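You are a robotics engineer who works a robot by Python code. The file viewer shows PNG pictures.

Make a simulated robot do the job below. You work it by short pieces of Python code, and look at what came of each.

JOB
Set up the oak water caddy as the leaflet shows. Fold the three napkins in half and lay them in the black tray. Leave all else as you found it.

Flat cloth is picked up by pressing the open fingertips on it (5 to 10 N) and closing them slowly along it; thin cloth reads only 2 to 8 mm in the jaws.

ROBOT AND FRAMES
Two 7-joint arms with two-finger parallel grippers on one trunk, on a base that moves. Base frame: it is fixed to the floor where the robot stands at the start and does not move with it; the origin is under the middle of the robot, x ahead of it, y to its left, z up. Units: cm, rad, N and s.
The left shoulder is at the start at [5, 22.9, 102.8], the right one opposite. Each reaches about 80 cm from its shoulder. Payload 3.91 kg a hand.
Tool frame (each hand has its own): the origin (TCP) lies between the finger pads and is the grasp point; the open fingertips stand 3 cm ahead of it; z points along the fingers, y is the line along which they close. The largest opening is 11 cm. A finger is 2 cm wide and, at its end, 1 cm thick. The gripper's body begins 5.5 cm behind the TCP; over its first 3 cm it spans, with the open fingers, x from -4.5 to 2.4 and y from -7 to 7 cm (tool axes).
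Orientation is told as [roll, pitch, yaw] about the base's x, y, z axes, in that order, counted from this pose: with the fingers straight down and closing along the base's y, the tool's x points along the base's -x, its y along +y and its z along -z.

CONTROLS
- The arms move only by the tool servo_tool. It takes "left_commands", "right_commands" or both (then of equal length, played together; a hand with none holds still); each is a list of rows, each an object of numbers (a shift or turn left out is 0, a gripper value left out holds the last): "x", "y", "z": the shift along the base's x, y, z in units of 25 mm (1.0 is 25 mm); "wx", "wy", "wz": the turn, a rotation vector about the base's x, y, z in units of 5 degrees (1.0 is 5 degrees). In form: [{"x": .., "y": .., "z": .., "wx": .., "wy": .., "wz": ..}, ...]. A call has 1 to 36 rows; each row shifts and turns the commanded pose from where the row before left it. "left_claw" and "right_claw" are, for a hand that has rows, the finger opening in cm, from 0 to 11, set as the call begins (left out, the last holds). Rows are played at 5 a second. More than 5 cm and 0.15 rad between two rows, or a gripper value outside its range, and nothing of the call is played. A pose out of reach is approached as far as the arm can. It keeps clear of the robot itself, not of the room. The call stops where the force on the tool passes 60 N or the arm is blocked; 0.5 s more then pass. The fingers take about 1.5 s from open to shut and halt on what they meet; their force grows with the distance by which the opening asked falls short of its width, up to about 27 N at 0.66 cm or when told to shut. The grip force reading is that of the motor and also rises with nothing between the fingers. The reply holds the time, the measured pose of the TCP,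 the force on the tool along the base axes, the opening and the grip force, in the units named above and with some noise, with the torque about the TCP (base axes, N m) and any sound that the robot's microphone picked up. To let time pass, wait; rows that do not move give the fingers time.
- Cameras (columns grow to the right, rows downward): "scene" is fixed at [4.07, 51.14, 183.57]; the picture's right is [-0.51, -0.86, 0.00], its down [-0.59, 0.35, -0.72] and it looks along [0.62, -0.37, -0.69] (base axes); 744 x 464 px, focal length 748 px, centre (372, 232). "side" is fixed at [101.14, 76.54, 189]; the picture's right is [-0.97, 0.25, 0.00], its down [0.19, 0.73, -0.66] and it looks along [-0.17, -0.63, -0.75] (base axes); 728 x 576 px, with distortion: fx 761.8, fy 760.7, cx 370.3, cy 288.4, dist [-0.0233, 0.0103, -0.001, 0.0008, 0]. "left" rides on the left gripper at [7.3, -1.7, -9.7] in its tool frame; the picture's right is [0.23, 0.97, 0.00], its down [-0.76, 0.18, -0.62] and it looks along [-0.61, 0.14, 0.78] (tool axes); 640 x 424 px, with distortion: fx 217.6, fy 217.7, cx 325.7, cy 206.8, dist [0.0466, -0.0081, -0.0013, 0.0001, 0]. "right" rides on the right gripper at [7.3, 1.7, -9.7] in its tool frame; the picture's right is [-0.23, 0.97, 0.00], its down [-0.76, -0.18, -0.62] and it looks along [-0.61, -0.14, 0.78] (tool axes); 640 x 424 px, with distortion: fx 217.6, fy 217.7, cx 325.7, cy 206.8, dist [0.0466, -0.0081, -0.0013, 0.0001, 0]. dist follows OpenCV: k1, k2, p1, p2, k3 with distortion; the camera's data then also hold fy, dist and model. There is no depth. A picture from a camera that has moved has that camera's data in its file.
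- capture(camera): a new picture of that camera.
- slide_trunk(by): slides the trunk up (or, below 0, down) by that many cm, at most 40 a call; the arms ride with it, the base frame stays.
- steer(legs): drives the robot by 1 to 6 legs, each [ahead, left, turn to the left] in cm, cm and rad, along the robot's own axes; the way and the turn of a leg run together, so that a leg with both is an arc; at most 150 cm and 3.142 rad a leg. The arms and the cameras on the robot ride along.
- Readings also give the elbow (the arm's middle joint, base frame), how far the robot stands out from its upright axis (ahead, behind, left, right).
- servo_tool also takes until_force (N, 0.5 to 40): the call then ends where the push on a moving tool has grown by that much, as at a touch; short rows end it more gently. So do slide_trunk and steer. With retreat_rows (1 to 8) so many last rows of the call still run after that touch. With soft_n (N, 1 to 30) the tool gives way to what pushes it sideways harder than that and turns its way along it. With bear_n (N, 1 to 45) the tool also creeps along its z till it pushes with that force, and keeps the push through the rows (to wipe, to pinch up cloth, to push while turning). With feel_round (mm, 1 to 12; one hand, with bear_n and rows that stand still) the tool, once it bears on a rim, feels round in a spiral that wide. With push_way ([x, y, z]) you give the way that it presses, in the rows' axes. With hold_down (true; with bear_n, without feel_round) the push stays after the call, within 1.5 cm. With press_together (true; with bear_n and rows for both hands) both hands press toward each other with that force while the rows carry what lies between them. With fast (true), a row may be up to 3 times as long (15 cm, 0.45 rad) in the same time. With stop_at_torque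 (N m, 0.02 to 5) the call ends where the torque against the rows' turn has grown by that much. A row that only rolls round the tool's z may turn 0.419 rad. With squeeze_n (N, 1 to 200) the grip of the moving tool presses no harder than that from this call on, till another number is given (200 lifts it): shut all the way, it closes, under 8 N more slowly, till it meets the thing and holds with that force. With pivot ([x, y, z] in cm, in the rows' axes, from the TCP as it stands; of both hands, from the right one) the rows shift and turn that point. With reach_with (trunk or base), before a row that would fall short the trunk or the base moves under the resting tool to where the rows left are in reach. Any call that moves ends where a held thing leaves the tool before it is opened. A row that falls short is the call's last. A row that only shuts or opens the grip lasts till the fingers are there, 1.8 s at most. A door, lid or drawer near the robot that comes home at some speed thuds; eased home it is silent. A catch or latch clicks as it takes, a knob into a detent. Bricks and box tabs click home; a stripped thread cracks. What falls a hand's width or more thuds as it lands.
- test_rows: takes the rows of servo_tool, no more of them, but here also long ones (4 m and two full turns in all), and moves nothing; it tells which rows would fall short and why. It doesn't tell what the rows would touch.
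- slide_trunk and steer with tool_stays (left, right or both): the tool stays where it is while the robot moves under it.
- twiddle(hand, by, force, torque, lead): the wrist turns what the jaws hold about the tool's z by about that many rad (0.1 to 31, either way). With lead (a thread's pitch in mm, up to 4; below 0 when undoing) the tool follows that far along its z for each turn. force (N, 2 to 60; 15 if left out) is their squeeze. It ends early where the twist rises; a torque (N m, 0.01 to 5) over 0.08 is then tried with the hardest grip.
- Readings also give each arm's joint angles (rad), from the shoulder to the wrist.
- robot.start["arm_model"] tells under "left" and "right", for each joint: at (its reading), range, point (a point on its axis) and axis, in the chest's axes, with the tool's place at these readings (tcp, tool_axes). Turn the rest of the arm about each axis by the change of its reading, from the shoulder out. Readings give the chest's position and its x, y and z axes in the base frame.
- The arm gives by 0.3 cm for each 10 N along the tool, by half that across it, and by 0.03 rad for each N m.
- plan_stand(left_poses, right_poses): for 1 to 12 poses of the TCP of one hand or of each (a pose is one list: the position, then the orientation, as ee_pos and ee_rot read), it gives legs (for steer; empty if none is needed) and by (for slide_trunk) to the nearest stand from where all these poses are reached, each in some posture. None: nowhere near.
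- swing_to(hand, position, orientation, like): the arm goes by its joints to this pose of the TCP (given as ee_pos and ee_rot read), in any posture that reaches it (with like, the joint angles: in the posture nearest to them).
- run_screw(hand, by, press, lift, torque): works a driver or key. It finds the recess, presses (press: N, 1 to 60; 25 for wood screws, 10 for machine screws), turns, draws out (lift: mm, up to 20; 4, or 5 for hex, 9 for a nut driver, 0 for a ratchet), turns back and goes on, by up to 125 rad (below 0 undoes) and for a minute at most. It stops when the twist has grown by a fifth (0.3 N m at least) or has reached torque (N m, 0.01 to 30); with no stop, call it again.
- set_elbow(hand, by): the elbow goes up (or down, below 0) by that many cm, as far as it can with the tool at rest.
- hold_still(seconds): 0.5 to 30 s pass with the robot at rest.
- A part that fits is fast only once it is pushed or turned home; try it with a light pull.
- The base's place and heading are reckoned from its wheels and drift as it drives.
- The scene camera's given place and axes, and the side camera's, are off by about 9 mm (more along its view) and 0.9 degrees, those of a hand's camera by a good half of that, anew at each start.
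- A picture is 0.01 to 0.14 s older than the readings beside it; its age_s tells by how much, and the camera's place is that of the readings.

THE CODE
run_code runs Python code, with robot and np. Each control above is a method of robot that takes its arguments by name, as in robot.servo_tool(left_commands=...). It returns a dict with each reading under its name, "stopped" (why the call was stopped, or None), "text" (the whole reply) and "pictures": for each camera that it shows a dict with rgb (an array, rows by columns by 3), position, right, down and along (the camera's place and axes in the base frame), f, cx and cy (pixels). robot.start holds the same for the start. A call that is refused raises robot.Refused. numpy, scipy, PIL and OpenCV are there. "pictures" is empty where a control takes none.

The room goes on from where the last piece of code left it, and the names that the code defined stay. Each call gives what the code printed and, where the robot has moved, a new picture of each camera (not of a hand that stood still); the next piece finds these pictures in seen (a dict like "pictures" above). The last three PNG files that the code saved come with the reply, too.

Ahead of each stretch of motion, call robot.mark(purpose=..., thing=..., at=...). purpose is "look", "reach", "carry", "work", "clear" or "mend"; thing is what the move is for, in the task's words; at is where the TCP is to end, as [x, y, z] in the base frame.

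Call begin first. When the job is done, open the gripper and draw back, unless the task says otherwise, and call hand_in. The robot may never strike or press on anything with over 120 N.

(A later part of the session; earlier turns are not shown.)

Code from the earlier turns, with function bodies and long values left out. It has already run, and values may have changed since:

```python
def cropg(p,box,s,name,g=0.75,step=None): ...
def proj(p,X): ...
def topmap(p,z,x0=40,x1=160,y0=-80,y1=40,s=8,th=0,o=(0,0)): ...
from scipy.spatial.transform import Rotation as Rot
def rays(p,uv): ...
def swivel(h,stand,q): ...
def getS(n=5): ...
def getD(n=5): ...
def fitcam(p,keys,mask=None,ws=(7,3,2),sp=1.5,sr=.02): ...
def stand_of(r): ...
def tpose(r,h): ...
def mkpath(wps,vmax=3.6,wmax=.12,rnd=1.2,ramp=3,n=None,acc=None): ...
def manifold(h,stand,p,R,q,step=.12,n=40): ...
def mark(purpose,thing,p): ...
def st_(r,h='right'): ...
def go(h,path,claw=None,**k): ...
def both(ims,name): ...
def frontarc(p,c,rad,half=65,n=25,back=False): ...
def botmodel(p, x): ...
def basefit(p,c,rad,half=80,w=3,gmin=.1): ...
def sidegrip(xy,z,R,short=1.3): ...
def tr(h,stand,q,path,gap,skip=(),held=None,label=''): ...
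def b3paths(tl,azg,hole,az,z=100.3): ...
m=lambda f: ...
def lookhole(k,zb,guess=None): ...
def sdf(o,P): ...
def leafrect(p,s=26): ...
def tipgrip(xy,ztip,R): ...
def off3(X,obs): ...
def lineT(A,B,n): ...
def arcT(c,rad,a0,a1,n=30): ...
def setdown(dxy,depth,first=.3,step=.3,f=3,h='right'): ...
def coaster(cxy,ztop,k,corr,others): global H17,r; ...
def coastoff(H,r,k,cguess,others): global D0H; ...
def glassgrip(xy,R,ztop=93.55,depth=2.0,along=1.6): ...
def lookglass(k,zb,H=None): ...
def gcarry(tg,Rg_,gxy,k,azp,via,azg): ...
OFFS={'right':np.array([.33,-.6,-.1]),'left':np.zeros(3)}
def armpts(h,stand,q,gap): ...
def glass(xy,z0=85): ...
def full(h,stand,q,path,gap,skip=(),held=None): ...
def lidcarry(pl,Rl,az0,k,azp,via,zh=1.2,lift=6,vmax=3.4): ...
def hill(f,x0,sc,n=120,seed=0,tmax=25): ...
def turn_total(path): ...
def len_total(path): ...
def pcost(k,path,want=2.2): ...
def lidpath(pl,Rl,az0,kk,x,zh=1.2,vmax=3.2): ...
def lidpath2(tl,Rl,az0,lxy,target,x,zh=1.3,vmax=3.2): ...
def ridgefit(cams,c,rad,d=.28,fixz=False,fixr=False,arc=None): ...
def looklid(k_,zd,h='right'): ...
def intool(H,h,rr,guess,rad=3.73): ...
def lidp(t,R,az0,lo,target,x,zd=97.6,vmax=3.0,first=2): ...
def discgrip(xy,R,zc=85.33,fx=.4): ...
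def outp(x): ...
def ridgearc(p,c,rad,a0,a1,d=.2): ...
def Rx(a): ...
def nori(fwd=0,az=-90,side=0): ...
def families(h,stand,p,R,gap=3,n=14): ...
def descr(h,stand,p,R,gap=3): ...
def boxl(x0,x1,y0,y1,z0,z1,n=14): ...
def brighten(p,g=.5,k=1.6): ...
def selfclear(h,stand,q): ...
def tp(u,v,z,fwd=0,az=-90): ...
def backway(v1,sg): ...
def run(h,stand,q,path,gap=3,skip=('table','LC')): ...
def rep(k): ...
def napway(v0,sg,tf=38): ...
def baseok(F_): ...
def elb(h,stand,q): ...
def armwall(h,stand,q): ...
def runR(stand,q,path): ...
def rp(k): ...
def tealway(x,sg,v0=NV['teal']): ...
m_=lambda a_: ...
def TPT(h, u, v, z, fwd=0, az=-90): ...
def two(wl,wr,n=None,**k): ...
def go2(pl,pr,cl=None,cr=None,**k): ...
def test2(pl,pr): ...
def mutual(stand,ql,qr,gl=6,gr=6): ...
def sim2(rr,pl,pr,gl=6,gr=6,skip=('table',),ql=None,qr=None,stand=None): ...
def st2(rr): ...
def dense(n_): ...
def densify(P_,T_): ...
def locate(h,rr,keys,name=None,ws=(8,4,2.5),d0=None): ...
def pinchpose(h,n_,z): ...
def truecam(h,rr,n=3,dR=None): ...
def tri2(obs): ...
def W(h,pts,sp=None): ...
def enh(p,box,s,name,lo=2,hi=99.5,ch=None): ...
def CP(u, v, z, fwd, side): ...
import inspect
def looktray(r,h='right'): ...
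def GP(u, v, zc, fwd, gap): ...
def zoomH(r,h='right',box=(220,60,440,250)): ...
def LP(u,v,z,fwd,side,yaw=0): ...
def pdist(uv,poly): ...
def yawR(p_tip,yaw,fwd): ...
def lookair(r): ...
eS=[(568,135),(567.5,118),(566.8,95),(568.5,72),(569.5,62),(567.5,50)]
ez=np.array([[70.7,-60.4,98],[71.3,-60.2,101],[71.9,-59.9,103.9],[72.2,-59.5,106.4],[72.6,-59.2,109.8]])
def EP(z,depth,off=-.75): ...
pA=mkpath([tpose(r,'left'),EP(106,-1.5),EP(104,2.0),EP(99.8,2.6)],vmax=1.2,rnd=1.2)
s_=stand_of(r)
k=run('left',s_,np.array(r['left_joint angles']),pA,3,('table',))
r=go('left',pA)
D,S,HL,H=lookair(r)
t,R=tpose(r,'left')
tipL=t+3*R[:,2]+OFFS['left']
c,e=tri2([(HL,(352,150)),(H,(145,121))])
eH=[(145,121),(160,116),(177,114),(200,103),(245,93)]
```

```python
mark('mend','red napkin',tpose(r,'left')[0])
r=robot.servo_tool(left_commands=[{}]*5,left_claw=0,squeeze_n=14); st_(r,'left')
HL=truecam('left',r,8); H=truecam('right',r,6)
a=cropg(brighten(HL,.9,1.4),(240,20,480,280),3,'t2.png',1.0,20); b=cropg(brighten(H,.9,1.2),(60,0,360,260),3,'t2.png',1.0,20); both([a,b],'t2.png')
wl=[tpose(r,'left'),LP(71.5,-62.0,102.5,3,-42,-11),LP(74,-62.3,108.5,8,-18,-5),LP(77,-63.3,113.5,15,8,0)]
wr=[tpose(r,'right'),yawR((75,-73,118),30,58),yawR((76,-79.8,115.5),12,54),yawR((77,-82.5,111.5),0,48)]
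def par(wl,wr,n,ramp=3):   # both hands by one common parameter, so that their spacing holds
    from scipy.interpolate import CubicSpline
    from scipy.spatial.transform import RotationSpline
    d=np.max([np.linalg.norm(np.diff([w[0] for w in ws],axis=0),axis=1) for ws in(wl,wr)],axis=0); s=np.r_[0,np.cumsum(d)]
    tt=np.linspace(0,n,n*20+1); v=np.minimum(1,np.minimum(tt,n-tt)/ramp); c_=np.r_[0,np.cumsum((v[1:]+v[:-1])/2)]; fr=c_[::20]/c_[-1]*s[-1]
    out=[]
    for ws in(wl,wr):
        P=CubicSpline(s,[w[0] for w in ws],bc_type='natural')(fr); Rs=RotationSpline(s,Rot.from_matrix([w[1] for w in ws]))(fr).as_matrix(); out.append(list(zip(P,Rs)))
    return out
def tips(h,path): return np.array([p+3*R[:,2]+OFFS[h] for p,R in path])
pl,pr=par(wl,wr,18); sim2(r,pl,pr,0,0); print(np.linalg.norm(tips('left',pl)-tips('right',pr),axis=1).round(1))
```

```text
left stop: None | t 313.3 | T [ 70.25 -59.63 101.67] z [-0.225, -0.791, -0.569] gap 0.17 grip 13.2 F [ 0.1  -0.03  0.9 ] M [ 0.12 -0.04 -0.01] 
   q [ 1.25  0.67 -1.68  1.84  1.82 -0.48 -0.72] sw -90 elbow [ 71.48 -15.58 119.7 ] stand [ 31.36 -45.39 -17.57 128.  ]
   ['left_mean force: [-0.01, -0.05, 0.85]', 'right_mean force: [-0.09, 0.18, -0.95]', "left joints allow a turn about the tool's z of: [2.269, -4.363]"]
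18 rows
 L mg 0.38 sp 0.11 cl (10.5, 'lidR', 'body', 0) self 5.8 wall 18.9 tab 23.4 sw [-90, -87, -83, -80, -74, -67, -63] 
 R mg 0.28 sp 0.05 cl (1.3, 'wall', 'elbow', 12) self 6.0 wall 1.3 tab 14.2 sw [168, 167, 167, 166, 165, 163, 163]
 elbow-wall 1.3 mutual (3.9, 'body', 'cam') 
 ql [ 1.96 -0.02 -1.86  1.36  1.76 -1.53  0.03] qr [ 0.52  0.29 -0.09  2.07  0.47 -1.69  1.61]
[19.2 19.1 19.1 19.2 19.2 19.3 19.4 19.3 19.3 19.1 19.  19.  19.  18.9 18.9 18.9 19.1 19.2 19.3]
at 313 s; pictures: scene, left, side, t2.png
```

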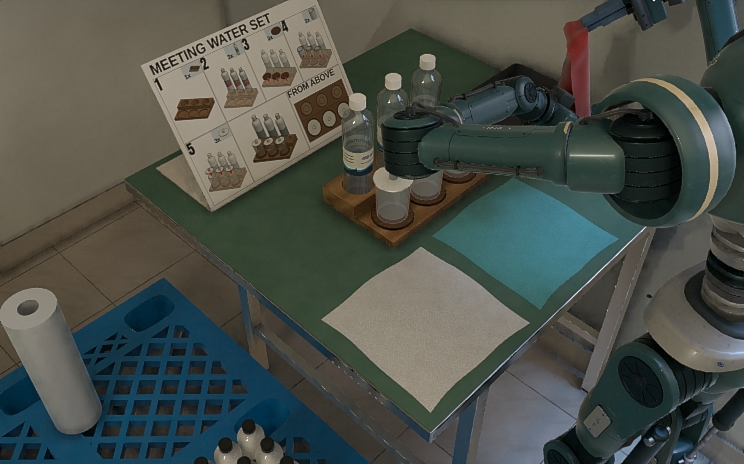

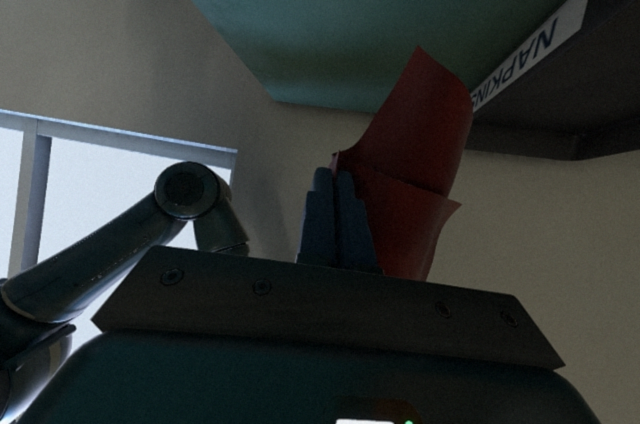

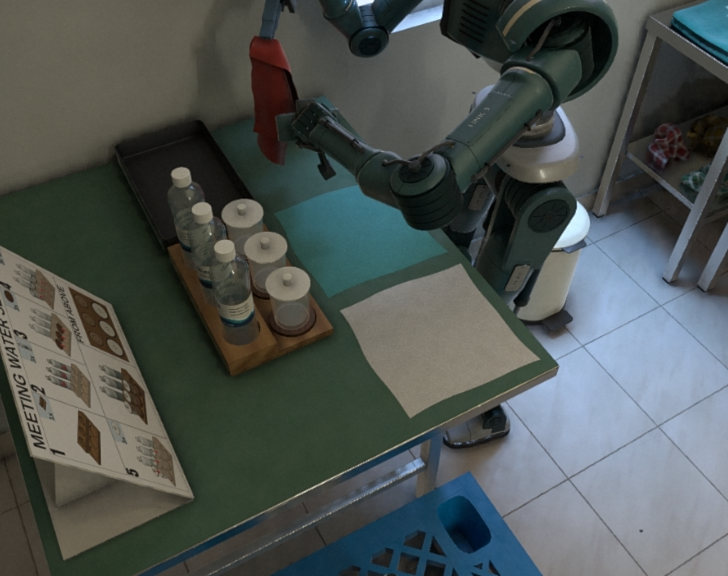

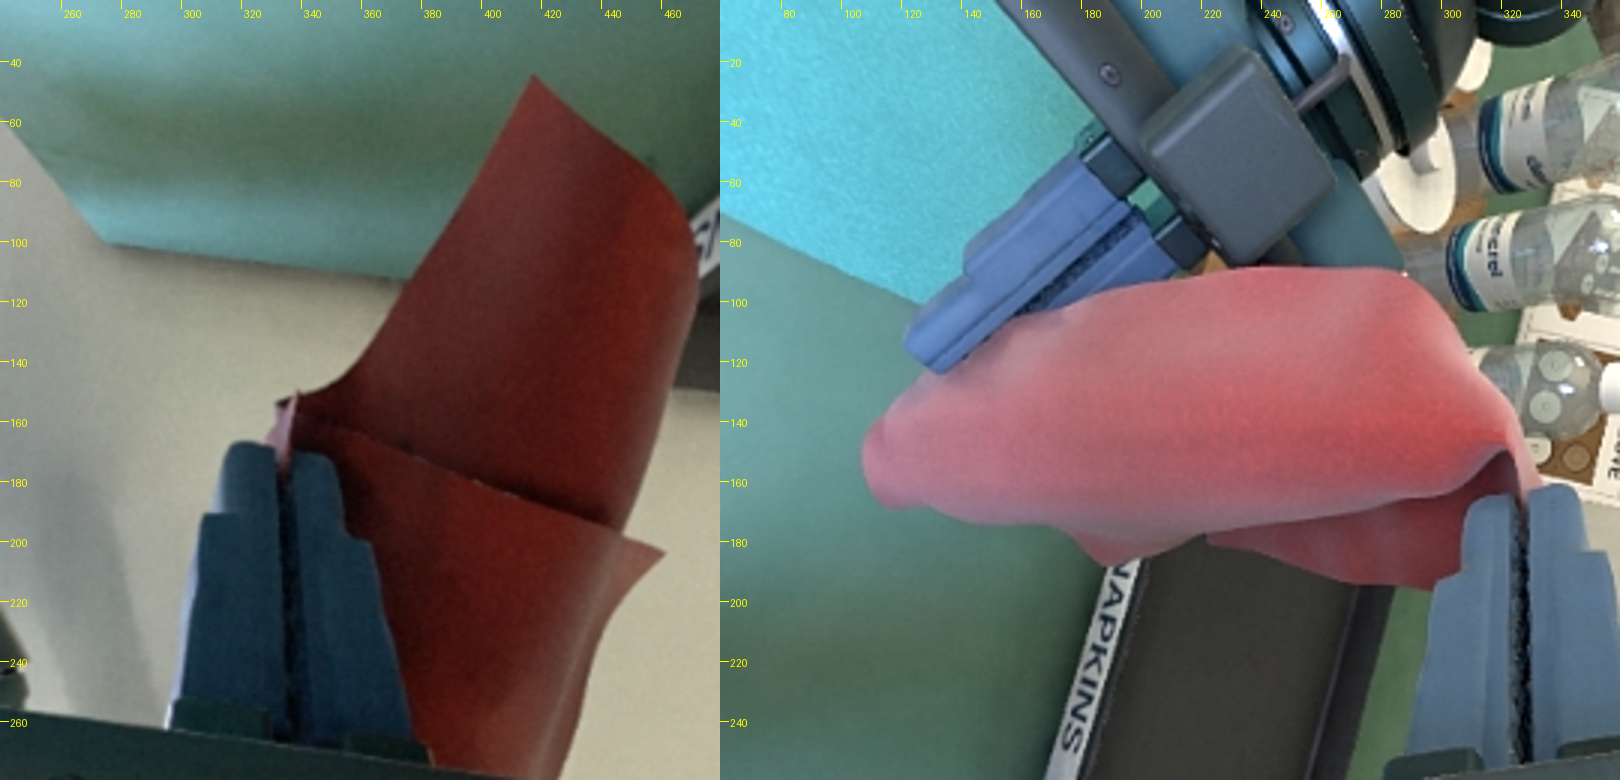

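```python
s_=stand_of(r); ql=np.array(r['left_joint angles']); qr=np.array(r['right_joint angles'])
wl=[tpose(r,'left'),LP(71.5,-61.6,102.5,3,-42,-11),LP(74,-61.4,108.5,8,-18,-5),LP(77,-62.0,113.5,15,8,0)]
wr=[tpose(r,'right'),yawR((75,-72.6,118),28,58),yawR((76,-78.9,115.5),8,54),yawR((77,-81.3,111.5),-4,48)]
pl,pr=par(wl,wr,18); a_,b_=sim2(r,pl,pr,0,0)
wl2=[wl[-1],LP(77,-62,107,12,8,0),LP(68,-62,97.5,8,8,0),LP(56.5,-62,87.5,5,8,0)]
wr2=[wr[-1],yawR((77.5,-81.3,105),-4,40),yawR((69.5,-81.3,96),-4,36),yawR((58.8,-81.3,87.5),-4,30)]
pl2,pr2=par(wl2,wr2,18); sim2(r,pl2,pr2,0,0,ql=a_,qr=b_)
```

```text
18 rows
 L mg 0.43 sp 0.11 cl (10.5, 'lidR', 'body', 0) self 6.1 wall 20.2 tab 23.4 sw [-90, -87, -83, -80, -74, -67, -63] 
 R mg 0.28 sp 0.06 cl (2.1, 'wall', 'elbow', 11) self 6.0 wall 2.1 tab 14.2 sw [168, 167, 167, 166, 164, 163, 163]
 elbow-wall 2.1 mutual (3.2, 'body', 'cam') 
 ql [ 1.97  0.02 -1.86  1.42  1.76 -1.53  0.04] qr [ 0.52  0.25 -0.14  2.1   0.37 -1.71  1.69]
18 rows
 L mg 0.14 sp 0.06 cl (15.1, 'trayN', 'finger', 8) self 3.3 wall 20.2 tab 21.4 sw [-63, -64, -64, -65, -66, -68, -69] 
 R mg 0.29 sp 0.08 cl (2.8, 'wall', 'elbow', 0) self 6.4 wall 2.8 tab 14.4 sw [163, 162, 161, 159, 156, 152, 150]
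 elbow-wall 2.8 mutual (2.1, 'body', 'cam') 
 ql [ 1.51 -0.26 -2.13  1.61  1.49 -1.19  0.64] qr [-0.3   0.39 -0.03  2.22  0.36 -1.34  1.61]
at 313 s; pictures: none, as the robot has not moved
```

```python
mark('mend','red napkin',pr[-1][0]); r=go2(pl,pr); st2(r)
def lookair2(r,c):
    D=getD(8); S=getS(8); c=np.array(c,float); ud=proj(D,c[None])[0].astype(int); us=proj(S,c[None])[0].astype(int)
    a=cropg(brighten(D,.9,1.5),(ud[0]-70,max(0,ud[1]-90),ud[0]+70,ud[1]+90),5,'t1.png',1.0,20); b=cropg(brighten(S,.9,1.5),(us[0]-70,max(0,us[1]-90),us[0]+70,us[1]+90),5,'t1.png',1.0,20); both([a,b],'t1.png'); return D,S
D,S=lookair2(r,(78,-72,101))
```

```text
left stop: None | t 317.4 | T [ 75.94 -61.87 116.58] z [0.255, 0.136, -0.957] gap 0.17 grip 13.6 F [-0.24 -0.14  0.7 ] M [-0.06  0.02 -0.03] 
   q [ 1.99  0.02 -1.88  1.42  1.78 -1.51  0.04] sw -61 elbow [ 69.97 -34.94 140.01] stand [ 31.37 -45.36 -17.57 128.01]
   ["left joints allow a turn about the tool's z of: [2.967, -3.316]", "right joints allow a turn about the tool's z of: [1.745, -5.585]"]
right stop: None | t 317.4 | T [ 75.43 -80.33 113.91] z [0.744, -0.052, -0.667] gap 0.2 grip 11.1 F [-0.43  0.73 -0.2 ] M [-0.02 -0.08 -0.01] 
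   q [ 0.52  0.26 -0.14  2.1   0.37 -1.7   1.69] sw 163 elbow [ 42.8  -80.98 102.92] stand [ 31.37 -45.36 -17.57 128.01]
   ["left joints allow a turn about the tool's z of: [2.967, -3.316]", "right joints allow a turn about the tool's z of: [1.745, -5.585]"]
   right elbow-wall 2.7 self 6.7
at 319 s; pictures: scene, right, left, side, t1.png
```

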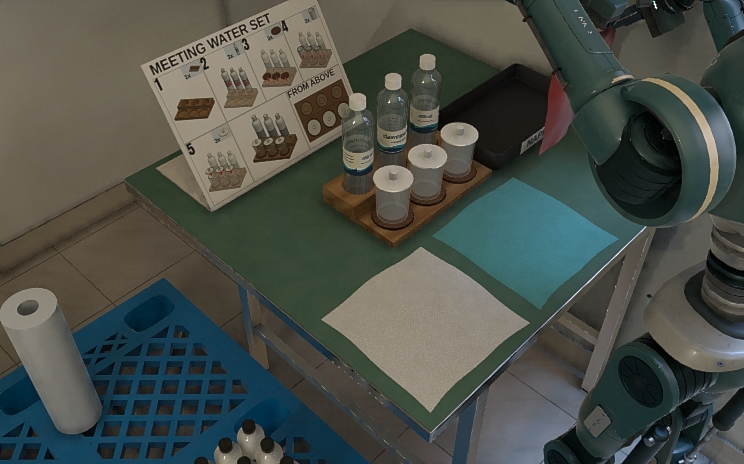

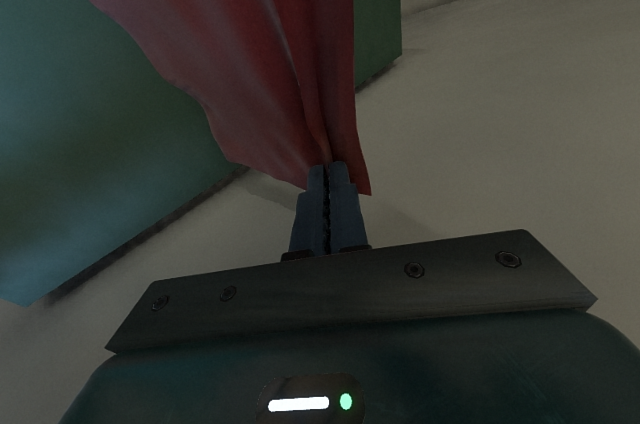

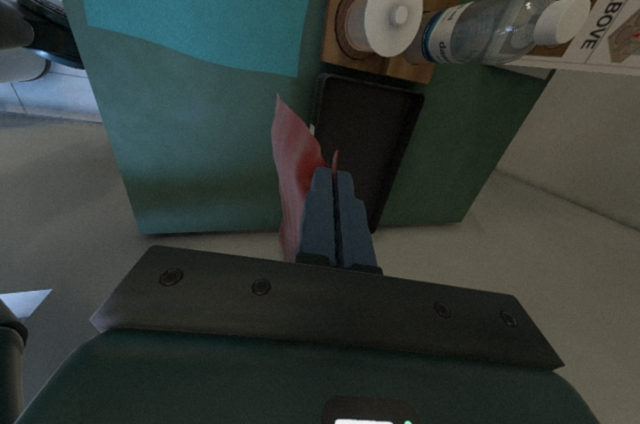

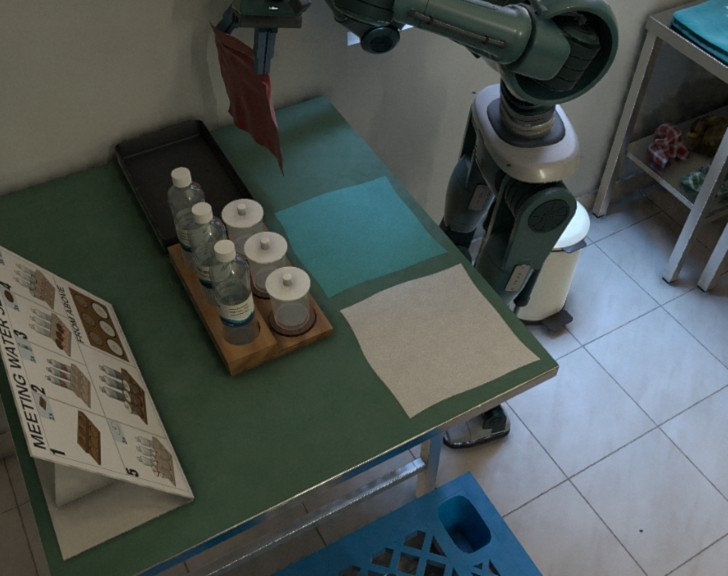

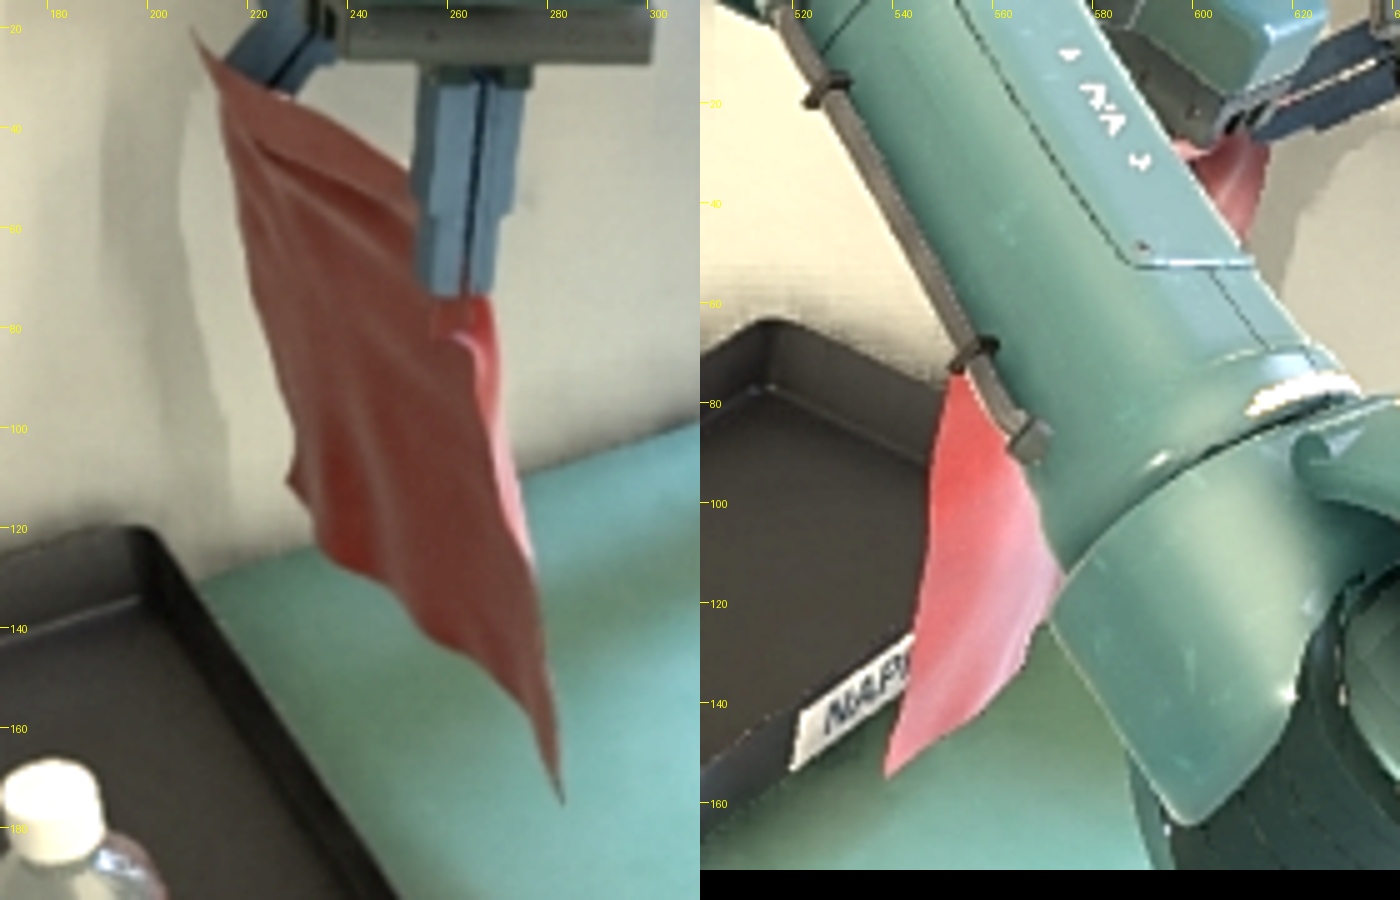

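```python
H=truecam('right',r,6); HL=truecam('left',r,6)
print(tri2([(D,(282.5,175)),(S,(538.5,154.5)),(HL,(278,94))]),tri2([(D,(228,111)),(H,(228,160))]),tri2([(D,(208.5,20)),(H,(370,195))]))
print(tips('left',[tpose(r,'left')]),tips('right',[tpose(r,'right')]))
```

```text
(array([ 75.74, -59.53,  91.6 ]), [0.07, 0.07, 0.05]) (array([ 77.52, -83.92,  92.01]), [0.21, 0.21]) (array([ 78.42, -83.46, 113.48]), [0.02, 0.02])
[[ 76.99 -61.92 113.55]] [[ 76.97 -81.29 111.53]]
at 319 s; pictures: none, as the robot has not moved
```

```python
wl2=[tpose(r,'left'),LP(80.0,-62,108.6,17,8,0),LP(78,-62,104.8,15,8,0),LP(68.5,-62,96,11,8,0),LP(59.2,-62,87.3,8,8,0)]
wr2=[tpose(r,'right'),yawR((79.0,-81.3,106.2),-4,42),yawR((77.3,-81.3,102.6),-4,39),yawR((69.2,-81.3,95),-4,35),yawR((61,-81.3,87.4),-4,30)]
pl2,pr2=par(wl2,wr2,24); sim2(r,pl2,pr2,0,0); print(tips('left',pl2)[::2].round(1)); test2(pl2,pr2)
```

```text
24 rows
 L mg 0.15 sp 0.04 cl (13.9, 'trayN', 'finger', 12) self 3.4 wall 20.2 tab 21.2 sw [-61, -61, -61, -62, -62, -63, -64, -65, -66] 
 R mg 0.30 sp 0.05 cl (2.7, 'wall', 'elbow', 0) self 6.4 wall 2.7 tab 14.3 sw [163, 162, 162, 161, 159, 158, 156, 153, 152]
 elbow-wall 2.7 mutual (2.1, 'body', 'cam') 
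 ql [ 1.53 -0.25 -2.16  1.58  1.47 -1.18  0.61] qr [-0.22  0.39 -0.07  2.17  0.35 -1.36  1.62]
[[ 77.  -61.9 113.5]
 [ 77.9 -61.9 112.6]
 [ 79.7 -62.  110. ]
 [ 79.5 -62.  106.9]
 [ 77.3 -62.  104. ]
 [ 74.9 -62.  101.5]
 [ 72.3 -62.   99.2]
 [ 69.8 -62.   97.1]
 [ 67.3 -62.   94.9]
 [ 64.8 -62.   92.6]
 [ 62.3 -62.   90.3]
 [ 60.  -62.   88.1]
 [ 59.2 -62.   87.3]]
test: every row is in reach
at 319 s; pictures: scene, side
```

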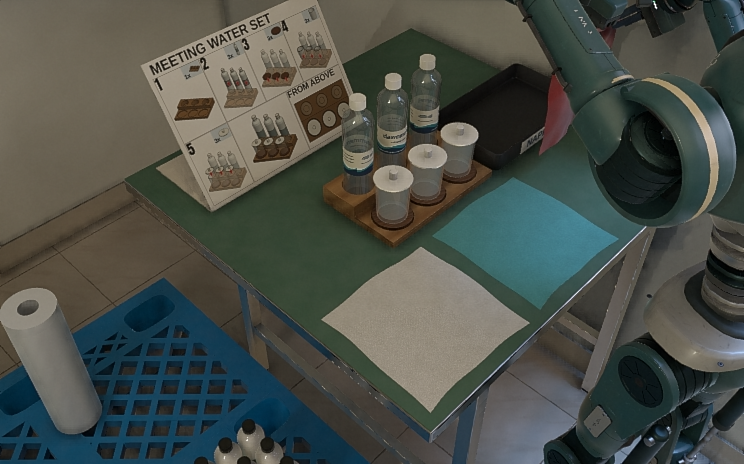

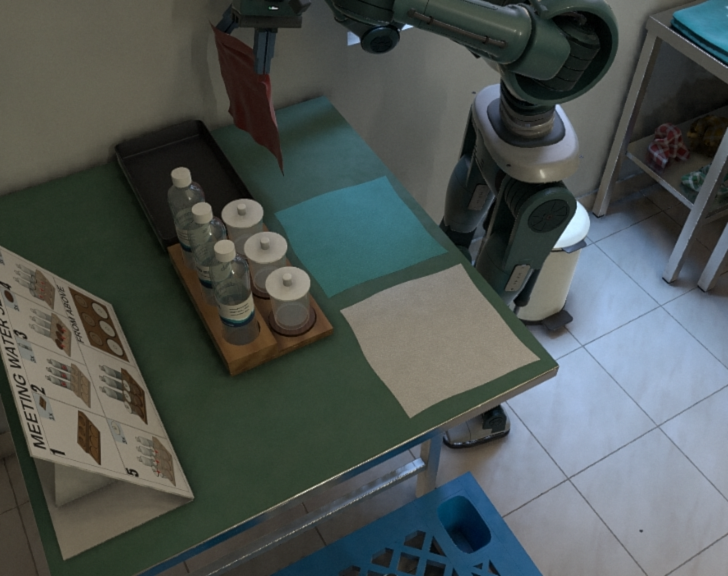

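```python
wl2=[tpose(r,'left'),LP(80.0,-62,108.6,17,8,0),LP(78,-62,104.8,15,7,0),LP(68.5,-62,96,11,6,0),LP(59.2,-62,87.3,8,4,0)]
pl2,pr2=par(wl2,wr2,24)
mark('mend','red napkin',pr2[-1][0]); r=go2(pl2,pr2); st2(r)
def looktab(r,v0=-90,v1=-54,z=85.2):
    D=getD(6); S=getS(6); a=topmap(brighten(D,.9),z,50,86,v0,v1,18); b=topmap(brighten(S,.9),z,50,86,v0,v1,18); both([a,b],'t1.png'); return D,S
D,S=looktab(r)
```

```text
left stop: None | t 323.8 | T [ 58.48 -61.78  90.33] z [0.144, 0.074, -0.987] gap 0.17 grip 13.4 F [0.03 0.51 0.9 ] M [-0.1   0.03 -0.03] 
   q [ 1.49 -0.19 -2.13  1.64  1.35 -1.19  0.67] sw -70 elbow [ 69.28 -41.25 124.59] stand [ 31.4  -45.39 -17.57 128.14]
   ["left joints allow a turn about the tool's z of: [3.665, -2.967]", "right joints allow a turn about the tool's z of: [1.047, -5.76]"]
right stop: None | t 323.8 | T [ 60.22 -80.45  90.38] z [0.499, -0.033, -0.866] gap 0.2 grip 11.4 F [ 0.   0.  -0.1] M [ 0.   -0.02  0.  ] 
   q [-0.22  0.37 -0.07  2.16  0.35 -1.36  1.6 ] sw 153 elbow [ 21.66 -78.02  99.5 ] stand [ 31.4  -45.39 -17.57 128.14]
   ["left joints allow a turn about the tool's z of: [3.665, -2.967]", "right joints allow a turn about the tool's z of: [1.047, -5.76]"]
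   right elbow-wall 5.7 self 6.3
at 324 s; pictures: scene, right, left, side, t1.png
```

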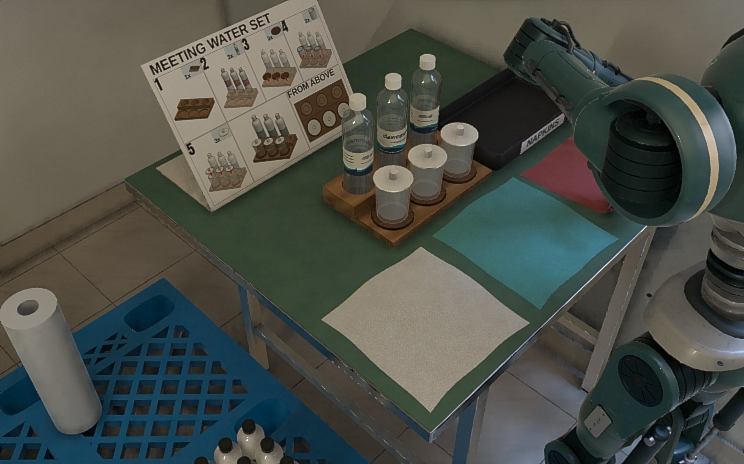

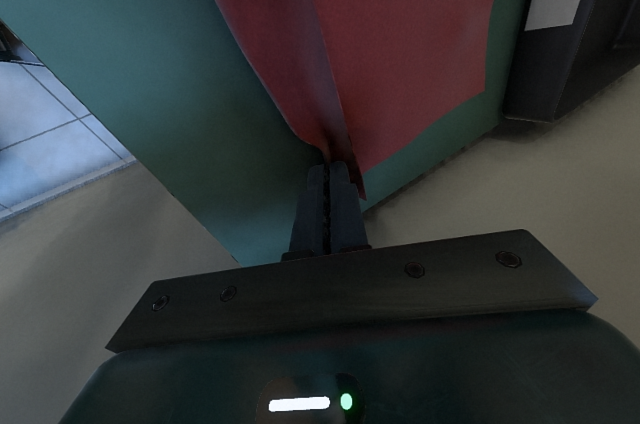

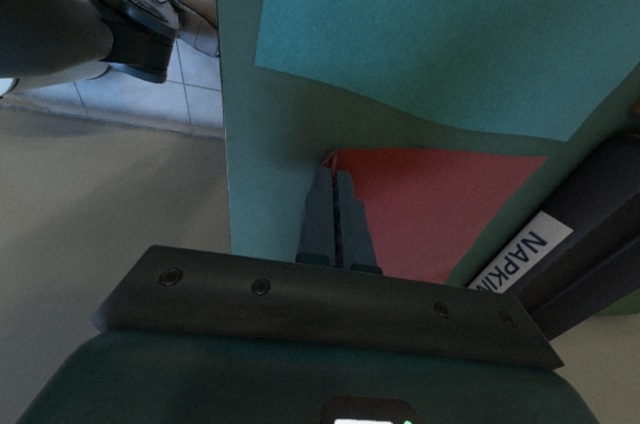

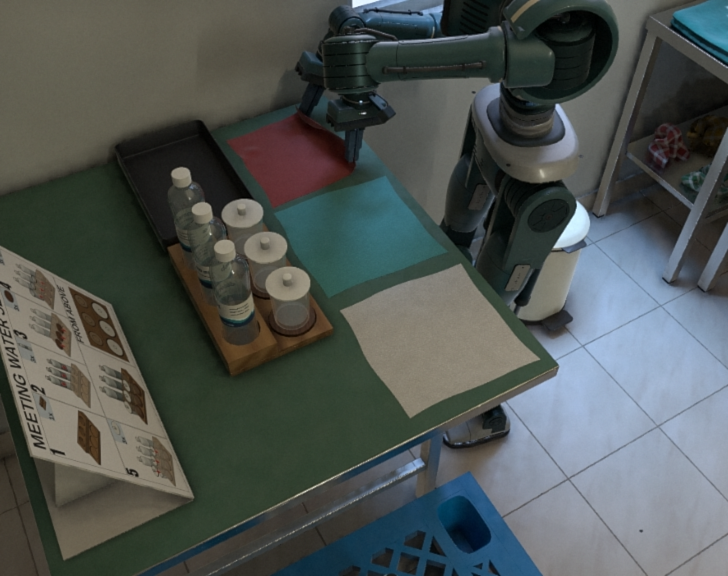

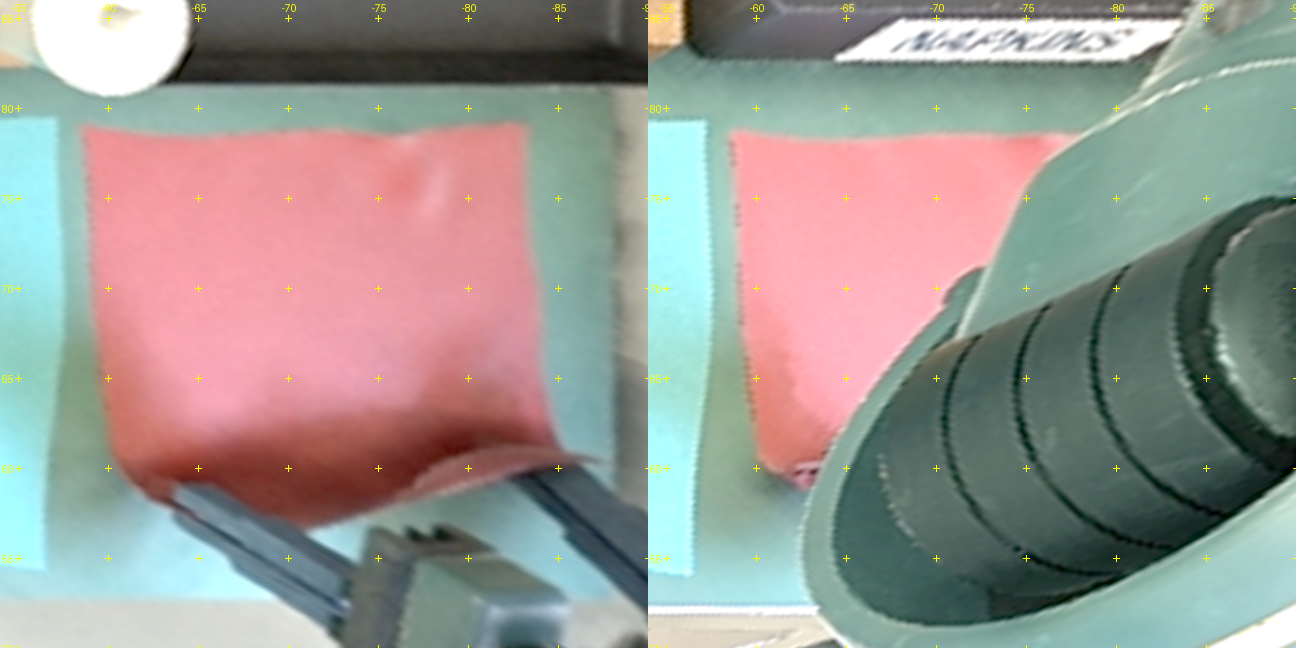

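```python
wl=[tpose(r,'left'),LP(58.2,-62,87.3,11,3,0),LP(55.8,-61.8,88.2,14,2,0),LP(56.3,-61.3,91.5,12,0,0),LP(59,-61,93,8,0,0)]
wr=[tpose(r,'right'),yawR((60.3,-81.3,87.6),-4,31),yawR((58.0,-81.5,88.8),-4,33),yawR((58.3,-82,92),-3,33),yawR((60.5,-82.3,93.5),-2,30)]
pl,pr=par(wl,wr,11,ramp=3); sim2(r,pl,pr,2.5,2.5)
mark('clear','red napkin',pr[-1][0]); r=go2(pl,pr,2.5,2.5); st2(r)
D,S=looktab(r)
```

```text
11 rows
 L mg 0.13 sp 0.08 cl (19.3, 'trayN', 'body', 0) self 3.2 wall 21.6 tab 21.1 sw [-70, -70, -70, -70] 
 R mg 0.17 sp 0.06 cl (2.7, 'wall', 'elbow', 11) self 6.3 wall 2.7 tab 16.5 sw [153, 151, 147, 148]
 elbow-wall 2.7 mutual (3.0, 'body', 'cam') 
 ql [ 1.61 -0.08 -2.04  1.85  1.36 -1.2   0.73] qr [-0.16  0.45 -0.    2.3   0.48 -1.54  1.63]
left stop: None | t 326.2 | T [ 58.31 -60.59  96.22] z [0.142, -0.004, -0.99] gap 2.48 grip 0.1 F [0.27 0.24 0.8 ] M [-0.04  0.05 -0.01] 
   q [ 1.5  -0.03 -1.94  1.85  1.28 -1.32  0.7 ] sw -79 elbow [ 71.59 -37.11 125.21] stand [ 31.37 -45.36 -17.57 127.99]
   ["left joints allow a turn about the tool's z of: [3.665, -2.793]", "right joints allow a turn about the tool's z of: [1.222, -5.411]"]
right stop: None | t 326.2 | T [ 59.71 -81.42  96.5 ] z [0.499, -0.014, -0.866] gap 2.48 grip 0.1 F [-0.17 -0.27 -0.2 ] M [ 0.03 -0.05  0.  ] 
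   q [-0.15  0.46 -0.    2.3   0.49 -1.54  1.64] sw 149 elbow [ 23.01 -81.17 100.21] stand [ 31.37 -45.36 -17.57 127.99]
   ["left joints allow a turn about the tool's z of: [3.665, -2.793]", "right joints allow a turn about the tool's z of: [1.222, -5.411]"]
   right elbow-wall 2.6 self 7.2
at 326 s; pictures: scene, right, left, side, t1.png
```

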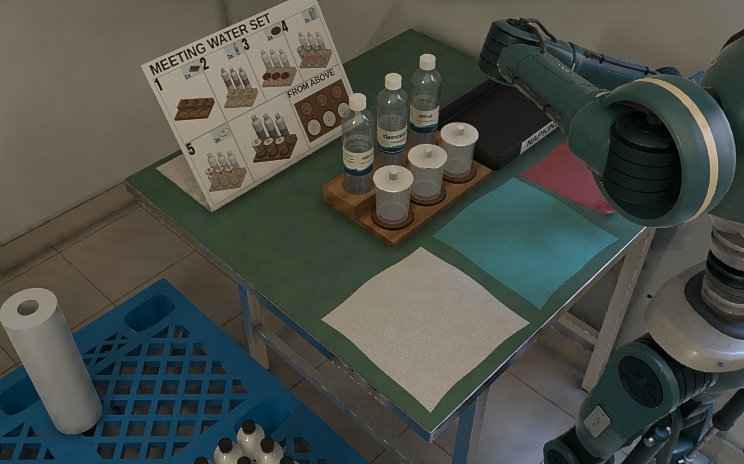

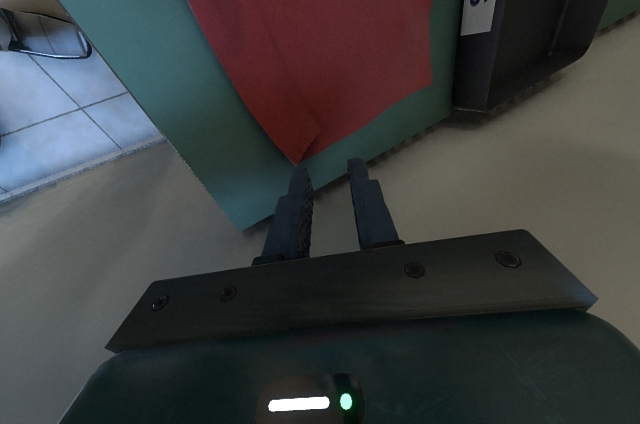

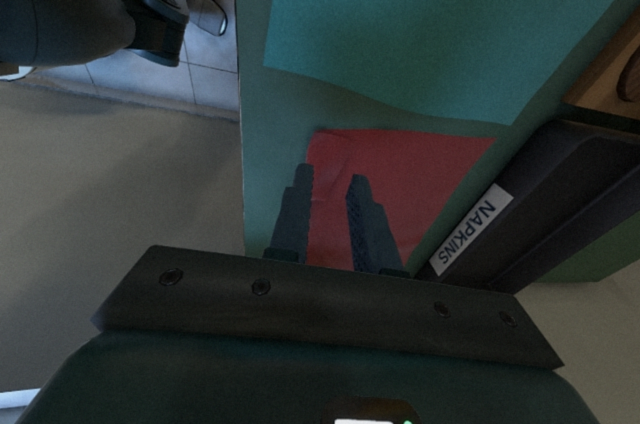

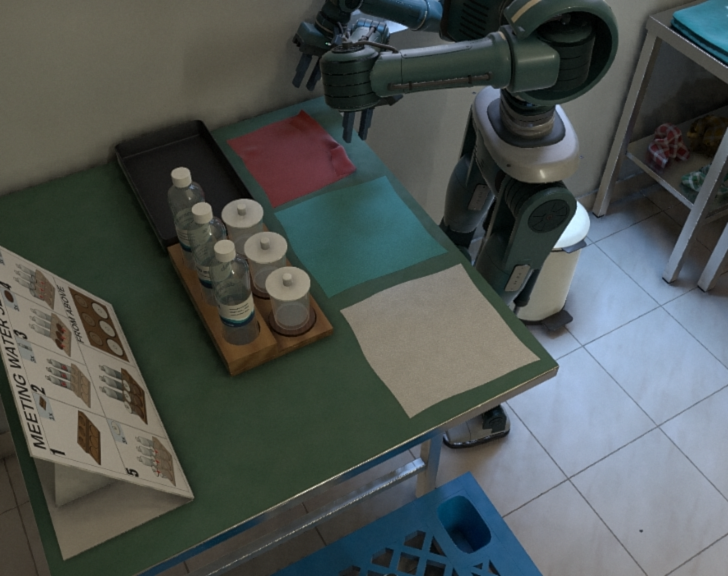

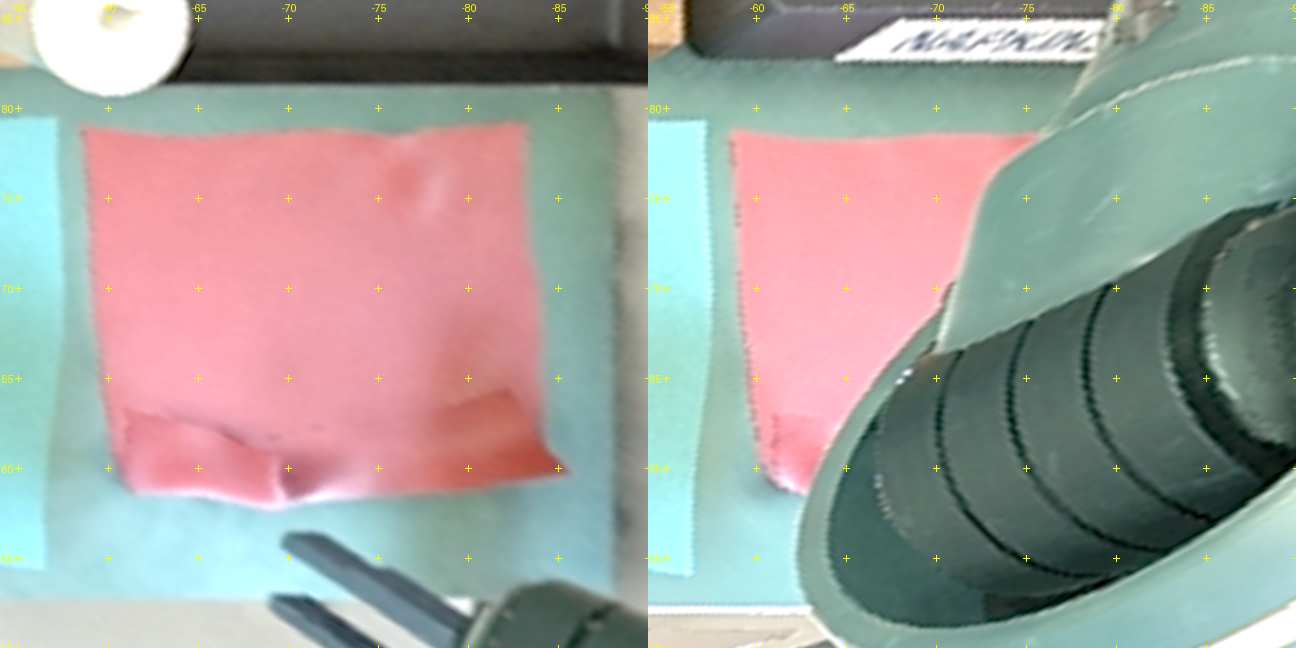

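```python
s_=stand_of(r); qr=np.array(r['right_joint angles']); ql=np.array(r['left_joint angles'])
for f in(0.7,2,4):
    e=TPT('right',66.6,-82.6,85.45,f); M=manifold('right',s_,*e,np.array([0.2,0.2,0,1.6,.3,-1.9,1.5]))
    print(f,[(int(swivel('right',s_,q))%360,round(q[5],2),round(armwall('right',s_,q),1),round(selfclear('right',s_,q),1)) for q in M if 140<swivel('right',s_,q)%360<190])
H=truecam('right',r,8); HL=truecam('left',r,8)
a=topmap(brighten(H,.9,1.2),85.2,55,83,-88,-56,24); b=topmap(brighten(HL,.9,1.2),85.2,55,83,-88,-56,24); both([a,b],'t1.png')
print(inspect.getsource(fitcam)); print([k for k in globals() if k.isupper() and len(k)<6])
```

```text
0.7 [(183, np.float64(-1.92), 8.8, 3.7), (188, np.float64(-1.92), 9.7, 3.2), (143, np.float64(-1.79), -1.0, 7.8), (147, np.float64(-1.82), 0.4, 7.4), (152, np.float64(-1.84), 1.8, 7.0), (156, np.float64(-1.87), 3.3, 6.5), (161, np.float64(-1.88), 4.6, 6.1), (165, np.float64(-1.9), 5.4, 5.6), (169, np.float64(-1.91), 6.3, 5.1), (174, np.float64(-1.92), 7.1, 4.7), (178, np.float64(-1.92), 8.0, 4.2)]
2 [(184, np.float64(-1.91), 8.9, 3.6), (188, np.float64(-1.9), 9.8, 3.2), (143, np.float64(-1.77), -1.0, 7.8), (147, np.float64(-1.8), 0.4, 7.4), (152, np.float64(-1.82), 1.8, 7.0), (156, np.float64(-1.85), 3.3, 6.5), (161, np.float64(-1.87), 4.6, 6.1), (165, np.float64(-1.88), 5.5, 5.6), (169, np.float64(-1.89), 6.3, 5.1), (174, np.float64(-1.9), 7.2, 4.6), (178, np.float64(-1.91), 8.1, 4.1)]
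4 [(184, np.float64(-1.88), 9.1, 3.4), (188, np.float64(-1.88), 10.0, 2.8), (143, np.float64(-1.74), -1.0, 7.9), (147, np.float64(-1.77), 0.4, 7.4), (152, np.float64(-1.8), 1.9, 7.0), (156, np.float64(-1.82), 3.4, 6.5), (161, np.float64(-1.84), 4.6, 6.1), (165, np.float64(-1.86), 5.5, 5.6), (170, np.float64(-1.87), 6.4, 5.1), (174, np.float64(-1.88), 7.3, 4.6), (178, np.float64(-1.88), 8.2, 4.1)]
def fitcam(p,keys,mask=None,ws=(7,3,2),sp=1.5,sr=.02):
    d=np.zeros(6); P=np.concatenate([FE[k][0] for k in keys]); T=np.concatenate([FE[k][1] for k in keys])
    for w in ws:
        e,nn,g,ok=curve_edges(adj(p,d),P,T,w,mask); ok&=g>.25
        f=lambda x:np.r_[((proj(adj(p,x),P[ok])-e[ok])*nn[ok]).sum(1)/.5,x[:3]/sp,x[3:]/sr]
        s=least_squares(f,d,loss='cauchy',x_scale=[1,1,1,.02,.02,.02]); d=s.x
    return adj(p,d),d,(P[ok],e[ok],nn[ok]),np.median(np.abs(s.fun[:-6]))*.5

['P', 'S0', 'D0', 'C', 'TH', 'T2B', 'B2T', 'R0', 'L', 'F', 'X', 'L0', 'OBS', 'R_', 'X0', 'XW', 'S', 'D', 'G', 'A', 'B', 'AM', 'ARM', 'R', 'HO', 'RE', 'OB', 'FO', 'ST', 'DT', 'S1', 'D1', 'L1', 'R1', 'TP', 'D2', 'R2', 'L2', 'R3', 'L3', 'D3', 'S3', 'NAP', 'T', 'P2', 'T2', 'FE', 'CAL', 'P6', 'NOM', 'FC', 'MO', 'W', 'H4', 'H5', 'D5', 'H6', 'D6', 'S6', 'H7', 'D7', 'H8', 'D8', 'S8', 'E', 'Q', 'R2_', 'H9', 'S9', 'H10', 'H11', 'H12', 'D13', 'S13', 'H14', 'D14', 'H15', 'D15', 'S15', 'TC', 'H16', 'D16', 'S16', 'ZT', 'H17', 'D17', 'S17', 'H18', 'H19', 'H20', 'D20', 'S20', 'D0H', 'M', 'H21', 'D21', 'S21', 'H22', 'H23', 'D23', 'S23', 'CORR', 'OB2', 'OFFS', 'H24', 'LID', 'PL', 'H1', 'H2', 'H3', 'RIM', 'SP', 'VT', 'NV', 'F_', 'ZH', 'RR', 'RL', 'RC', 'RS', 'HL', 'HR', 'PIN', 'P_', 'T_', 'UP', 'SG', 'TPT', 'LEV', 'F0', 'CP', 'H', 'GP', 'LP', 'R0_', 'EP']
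at 326 s; pictures: t1.png
```

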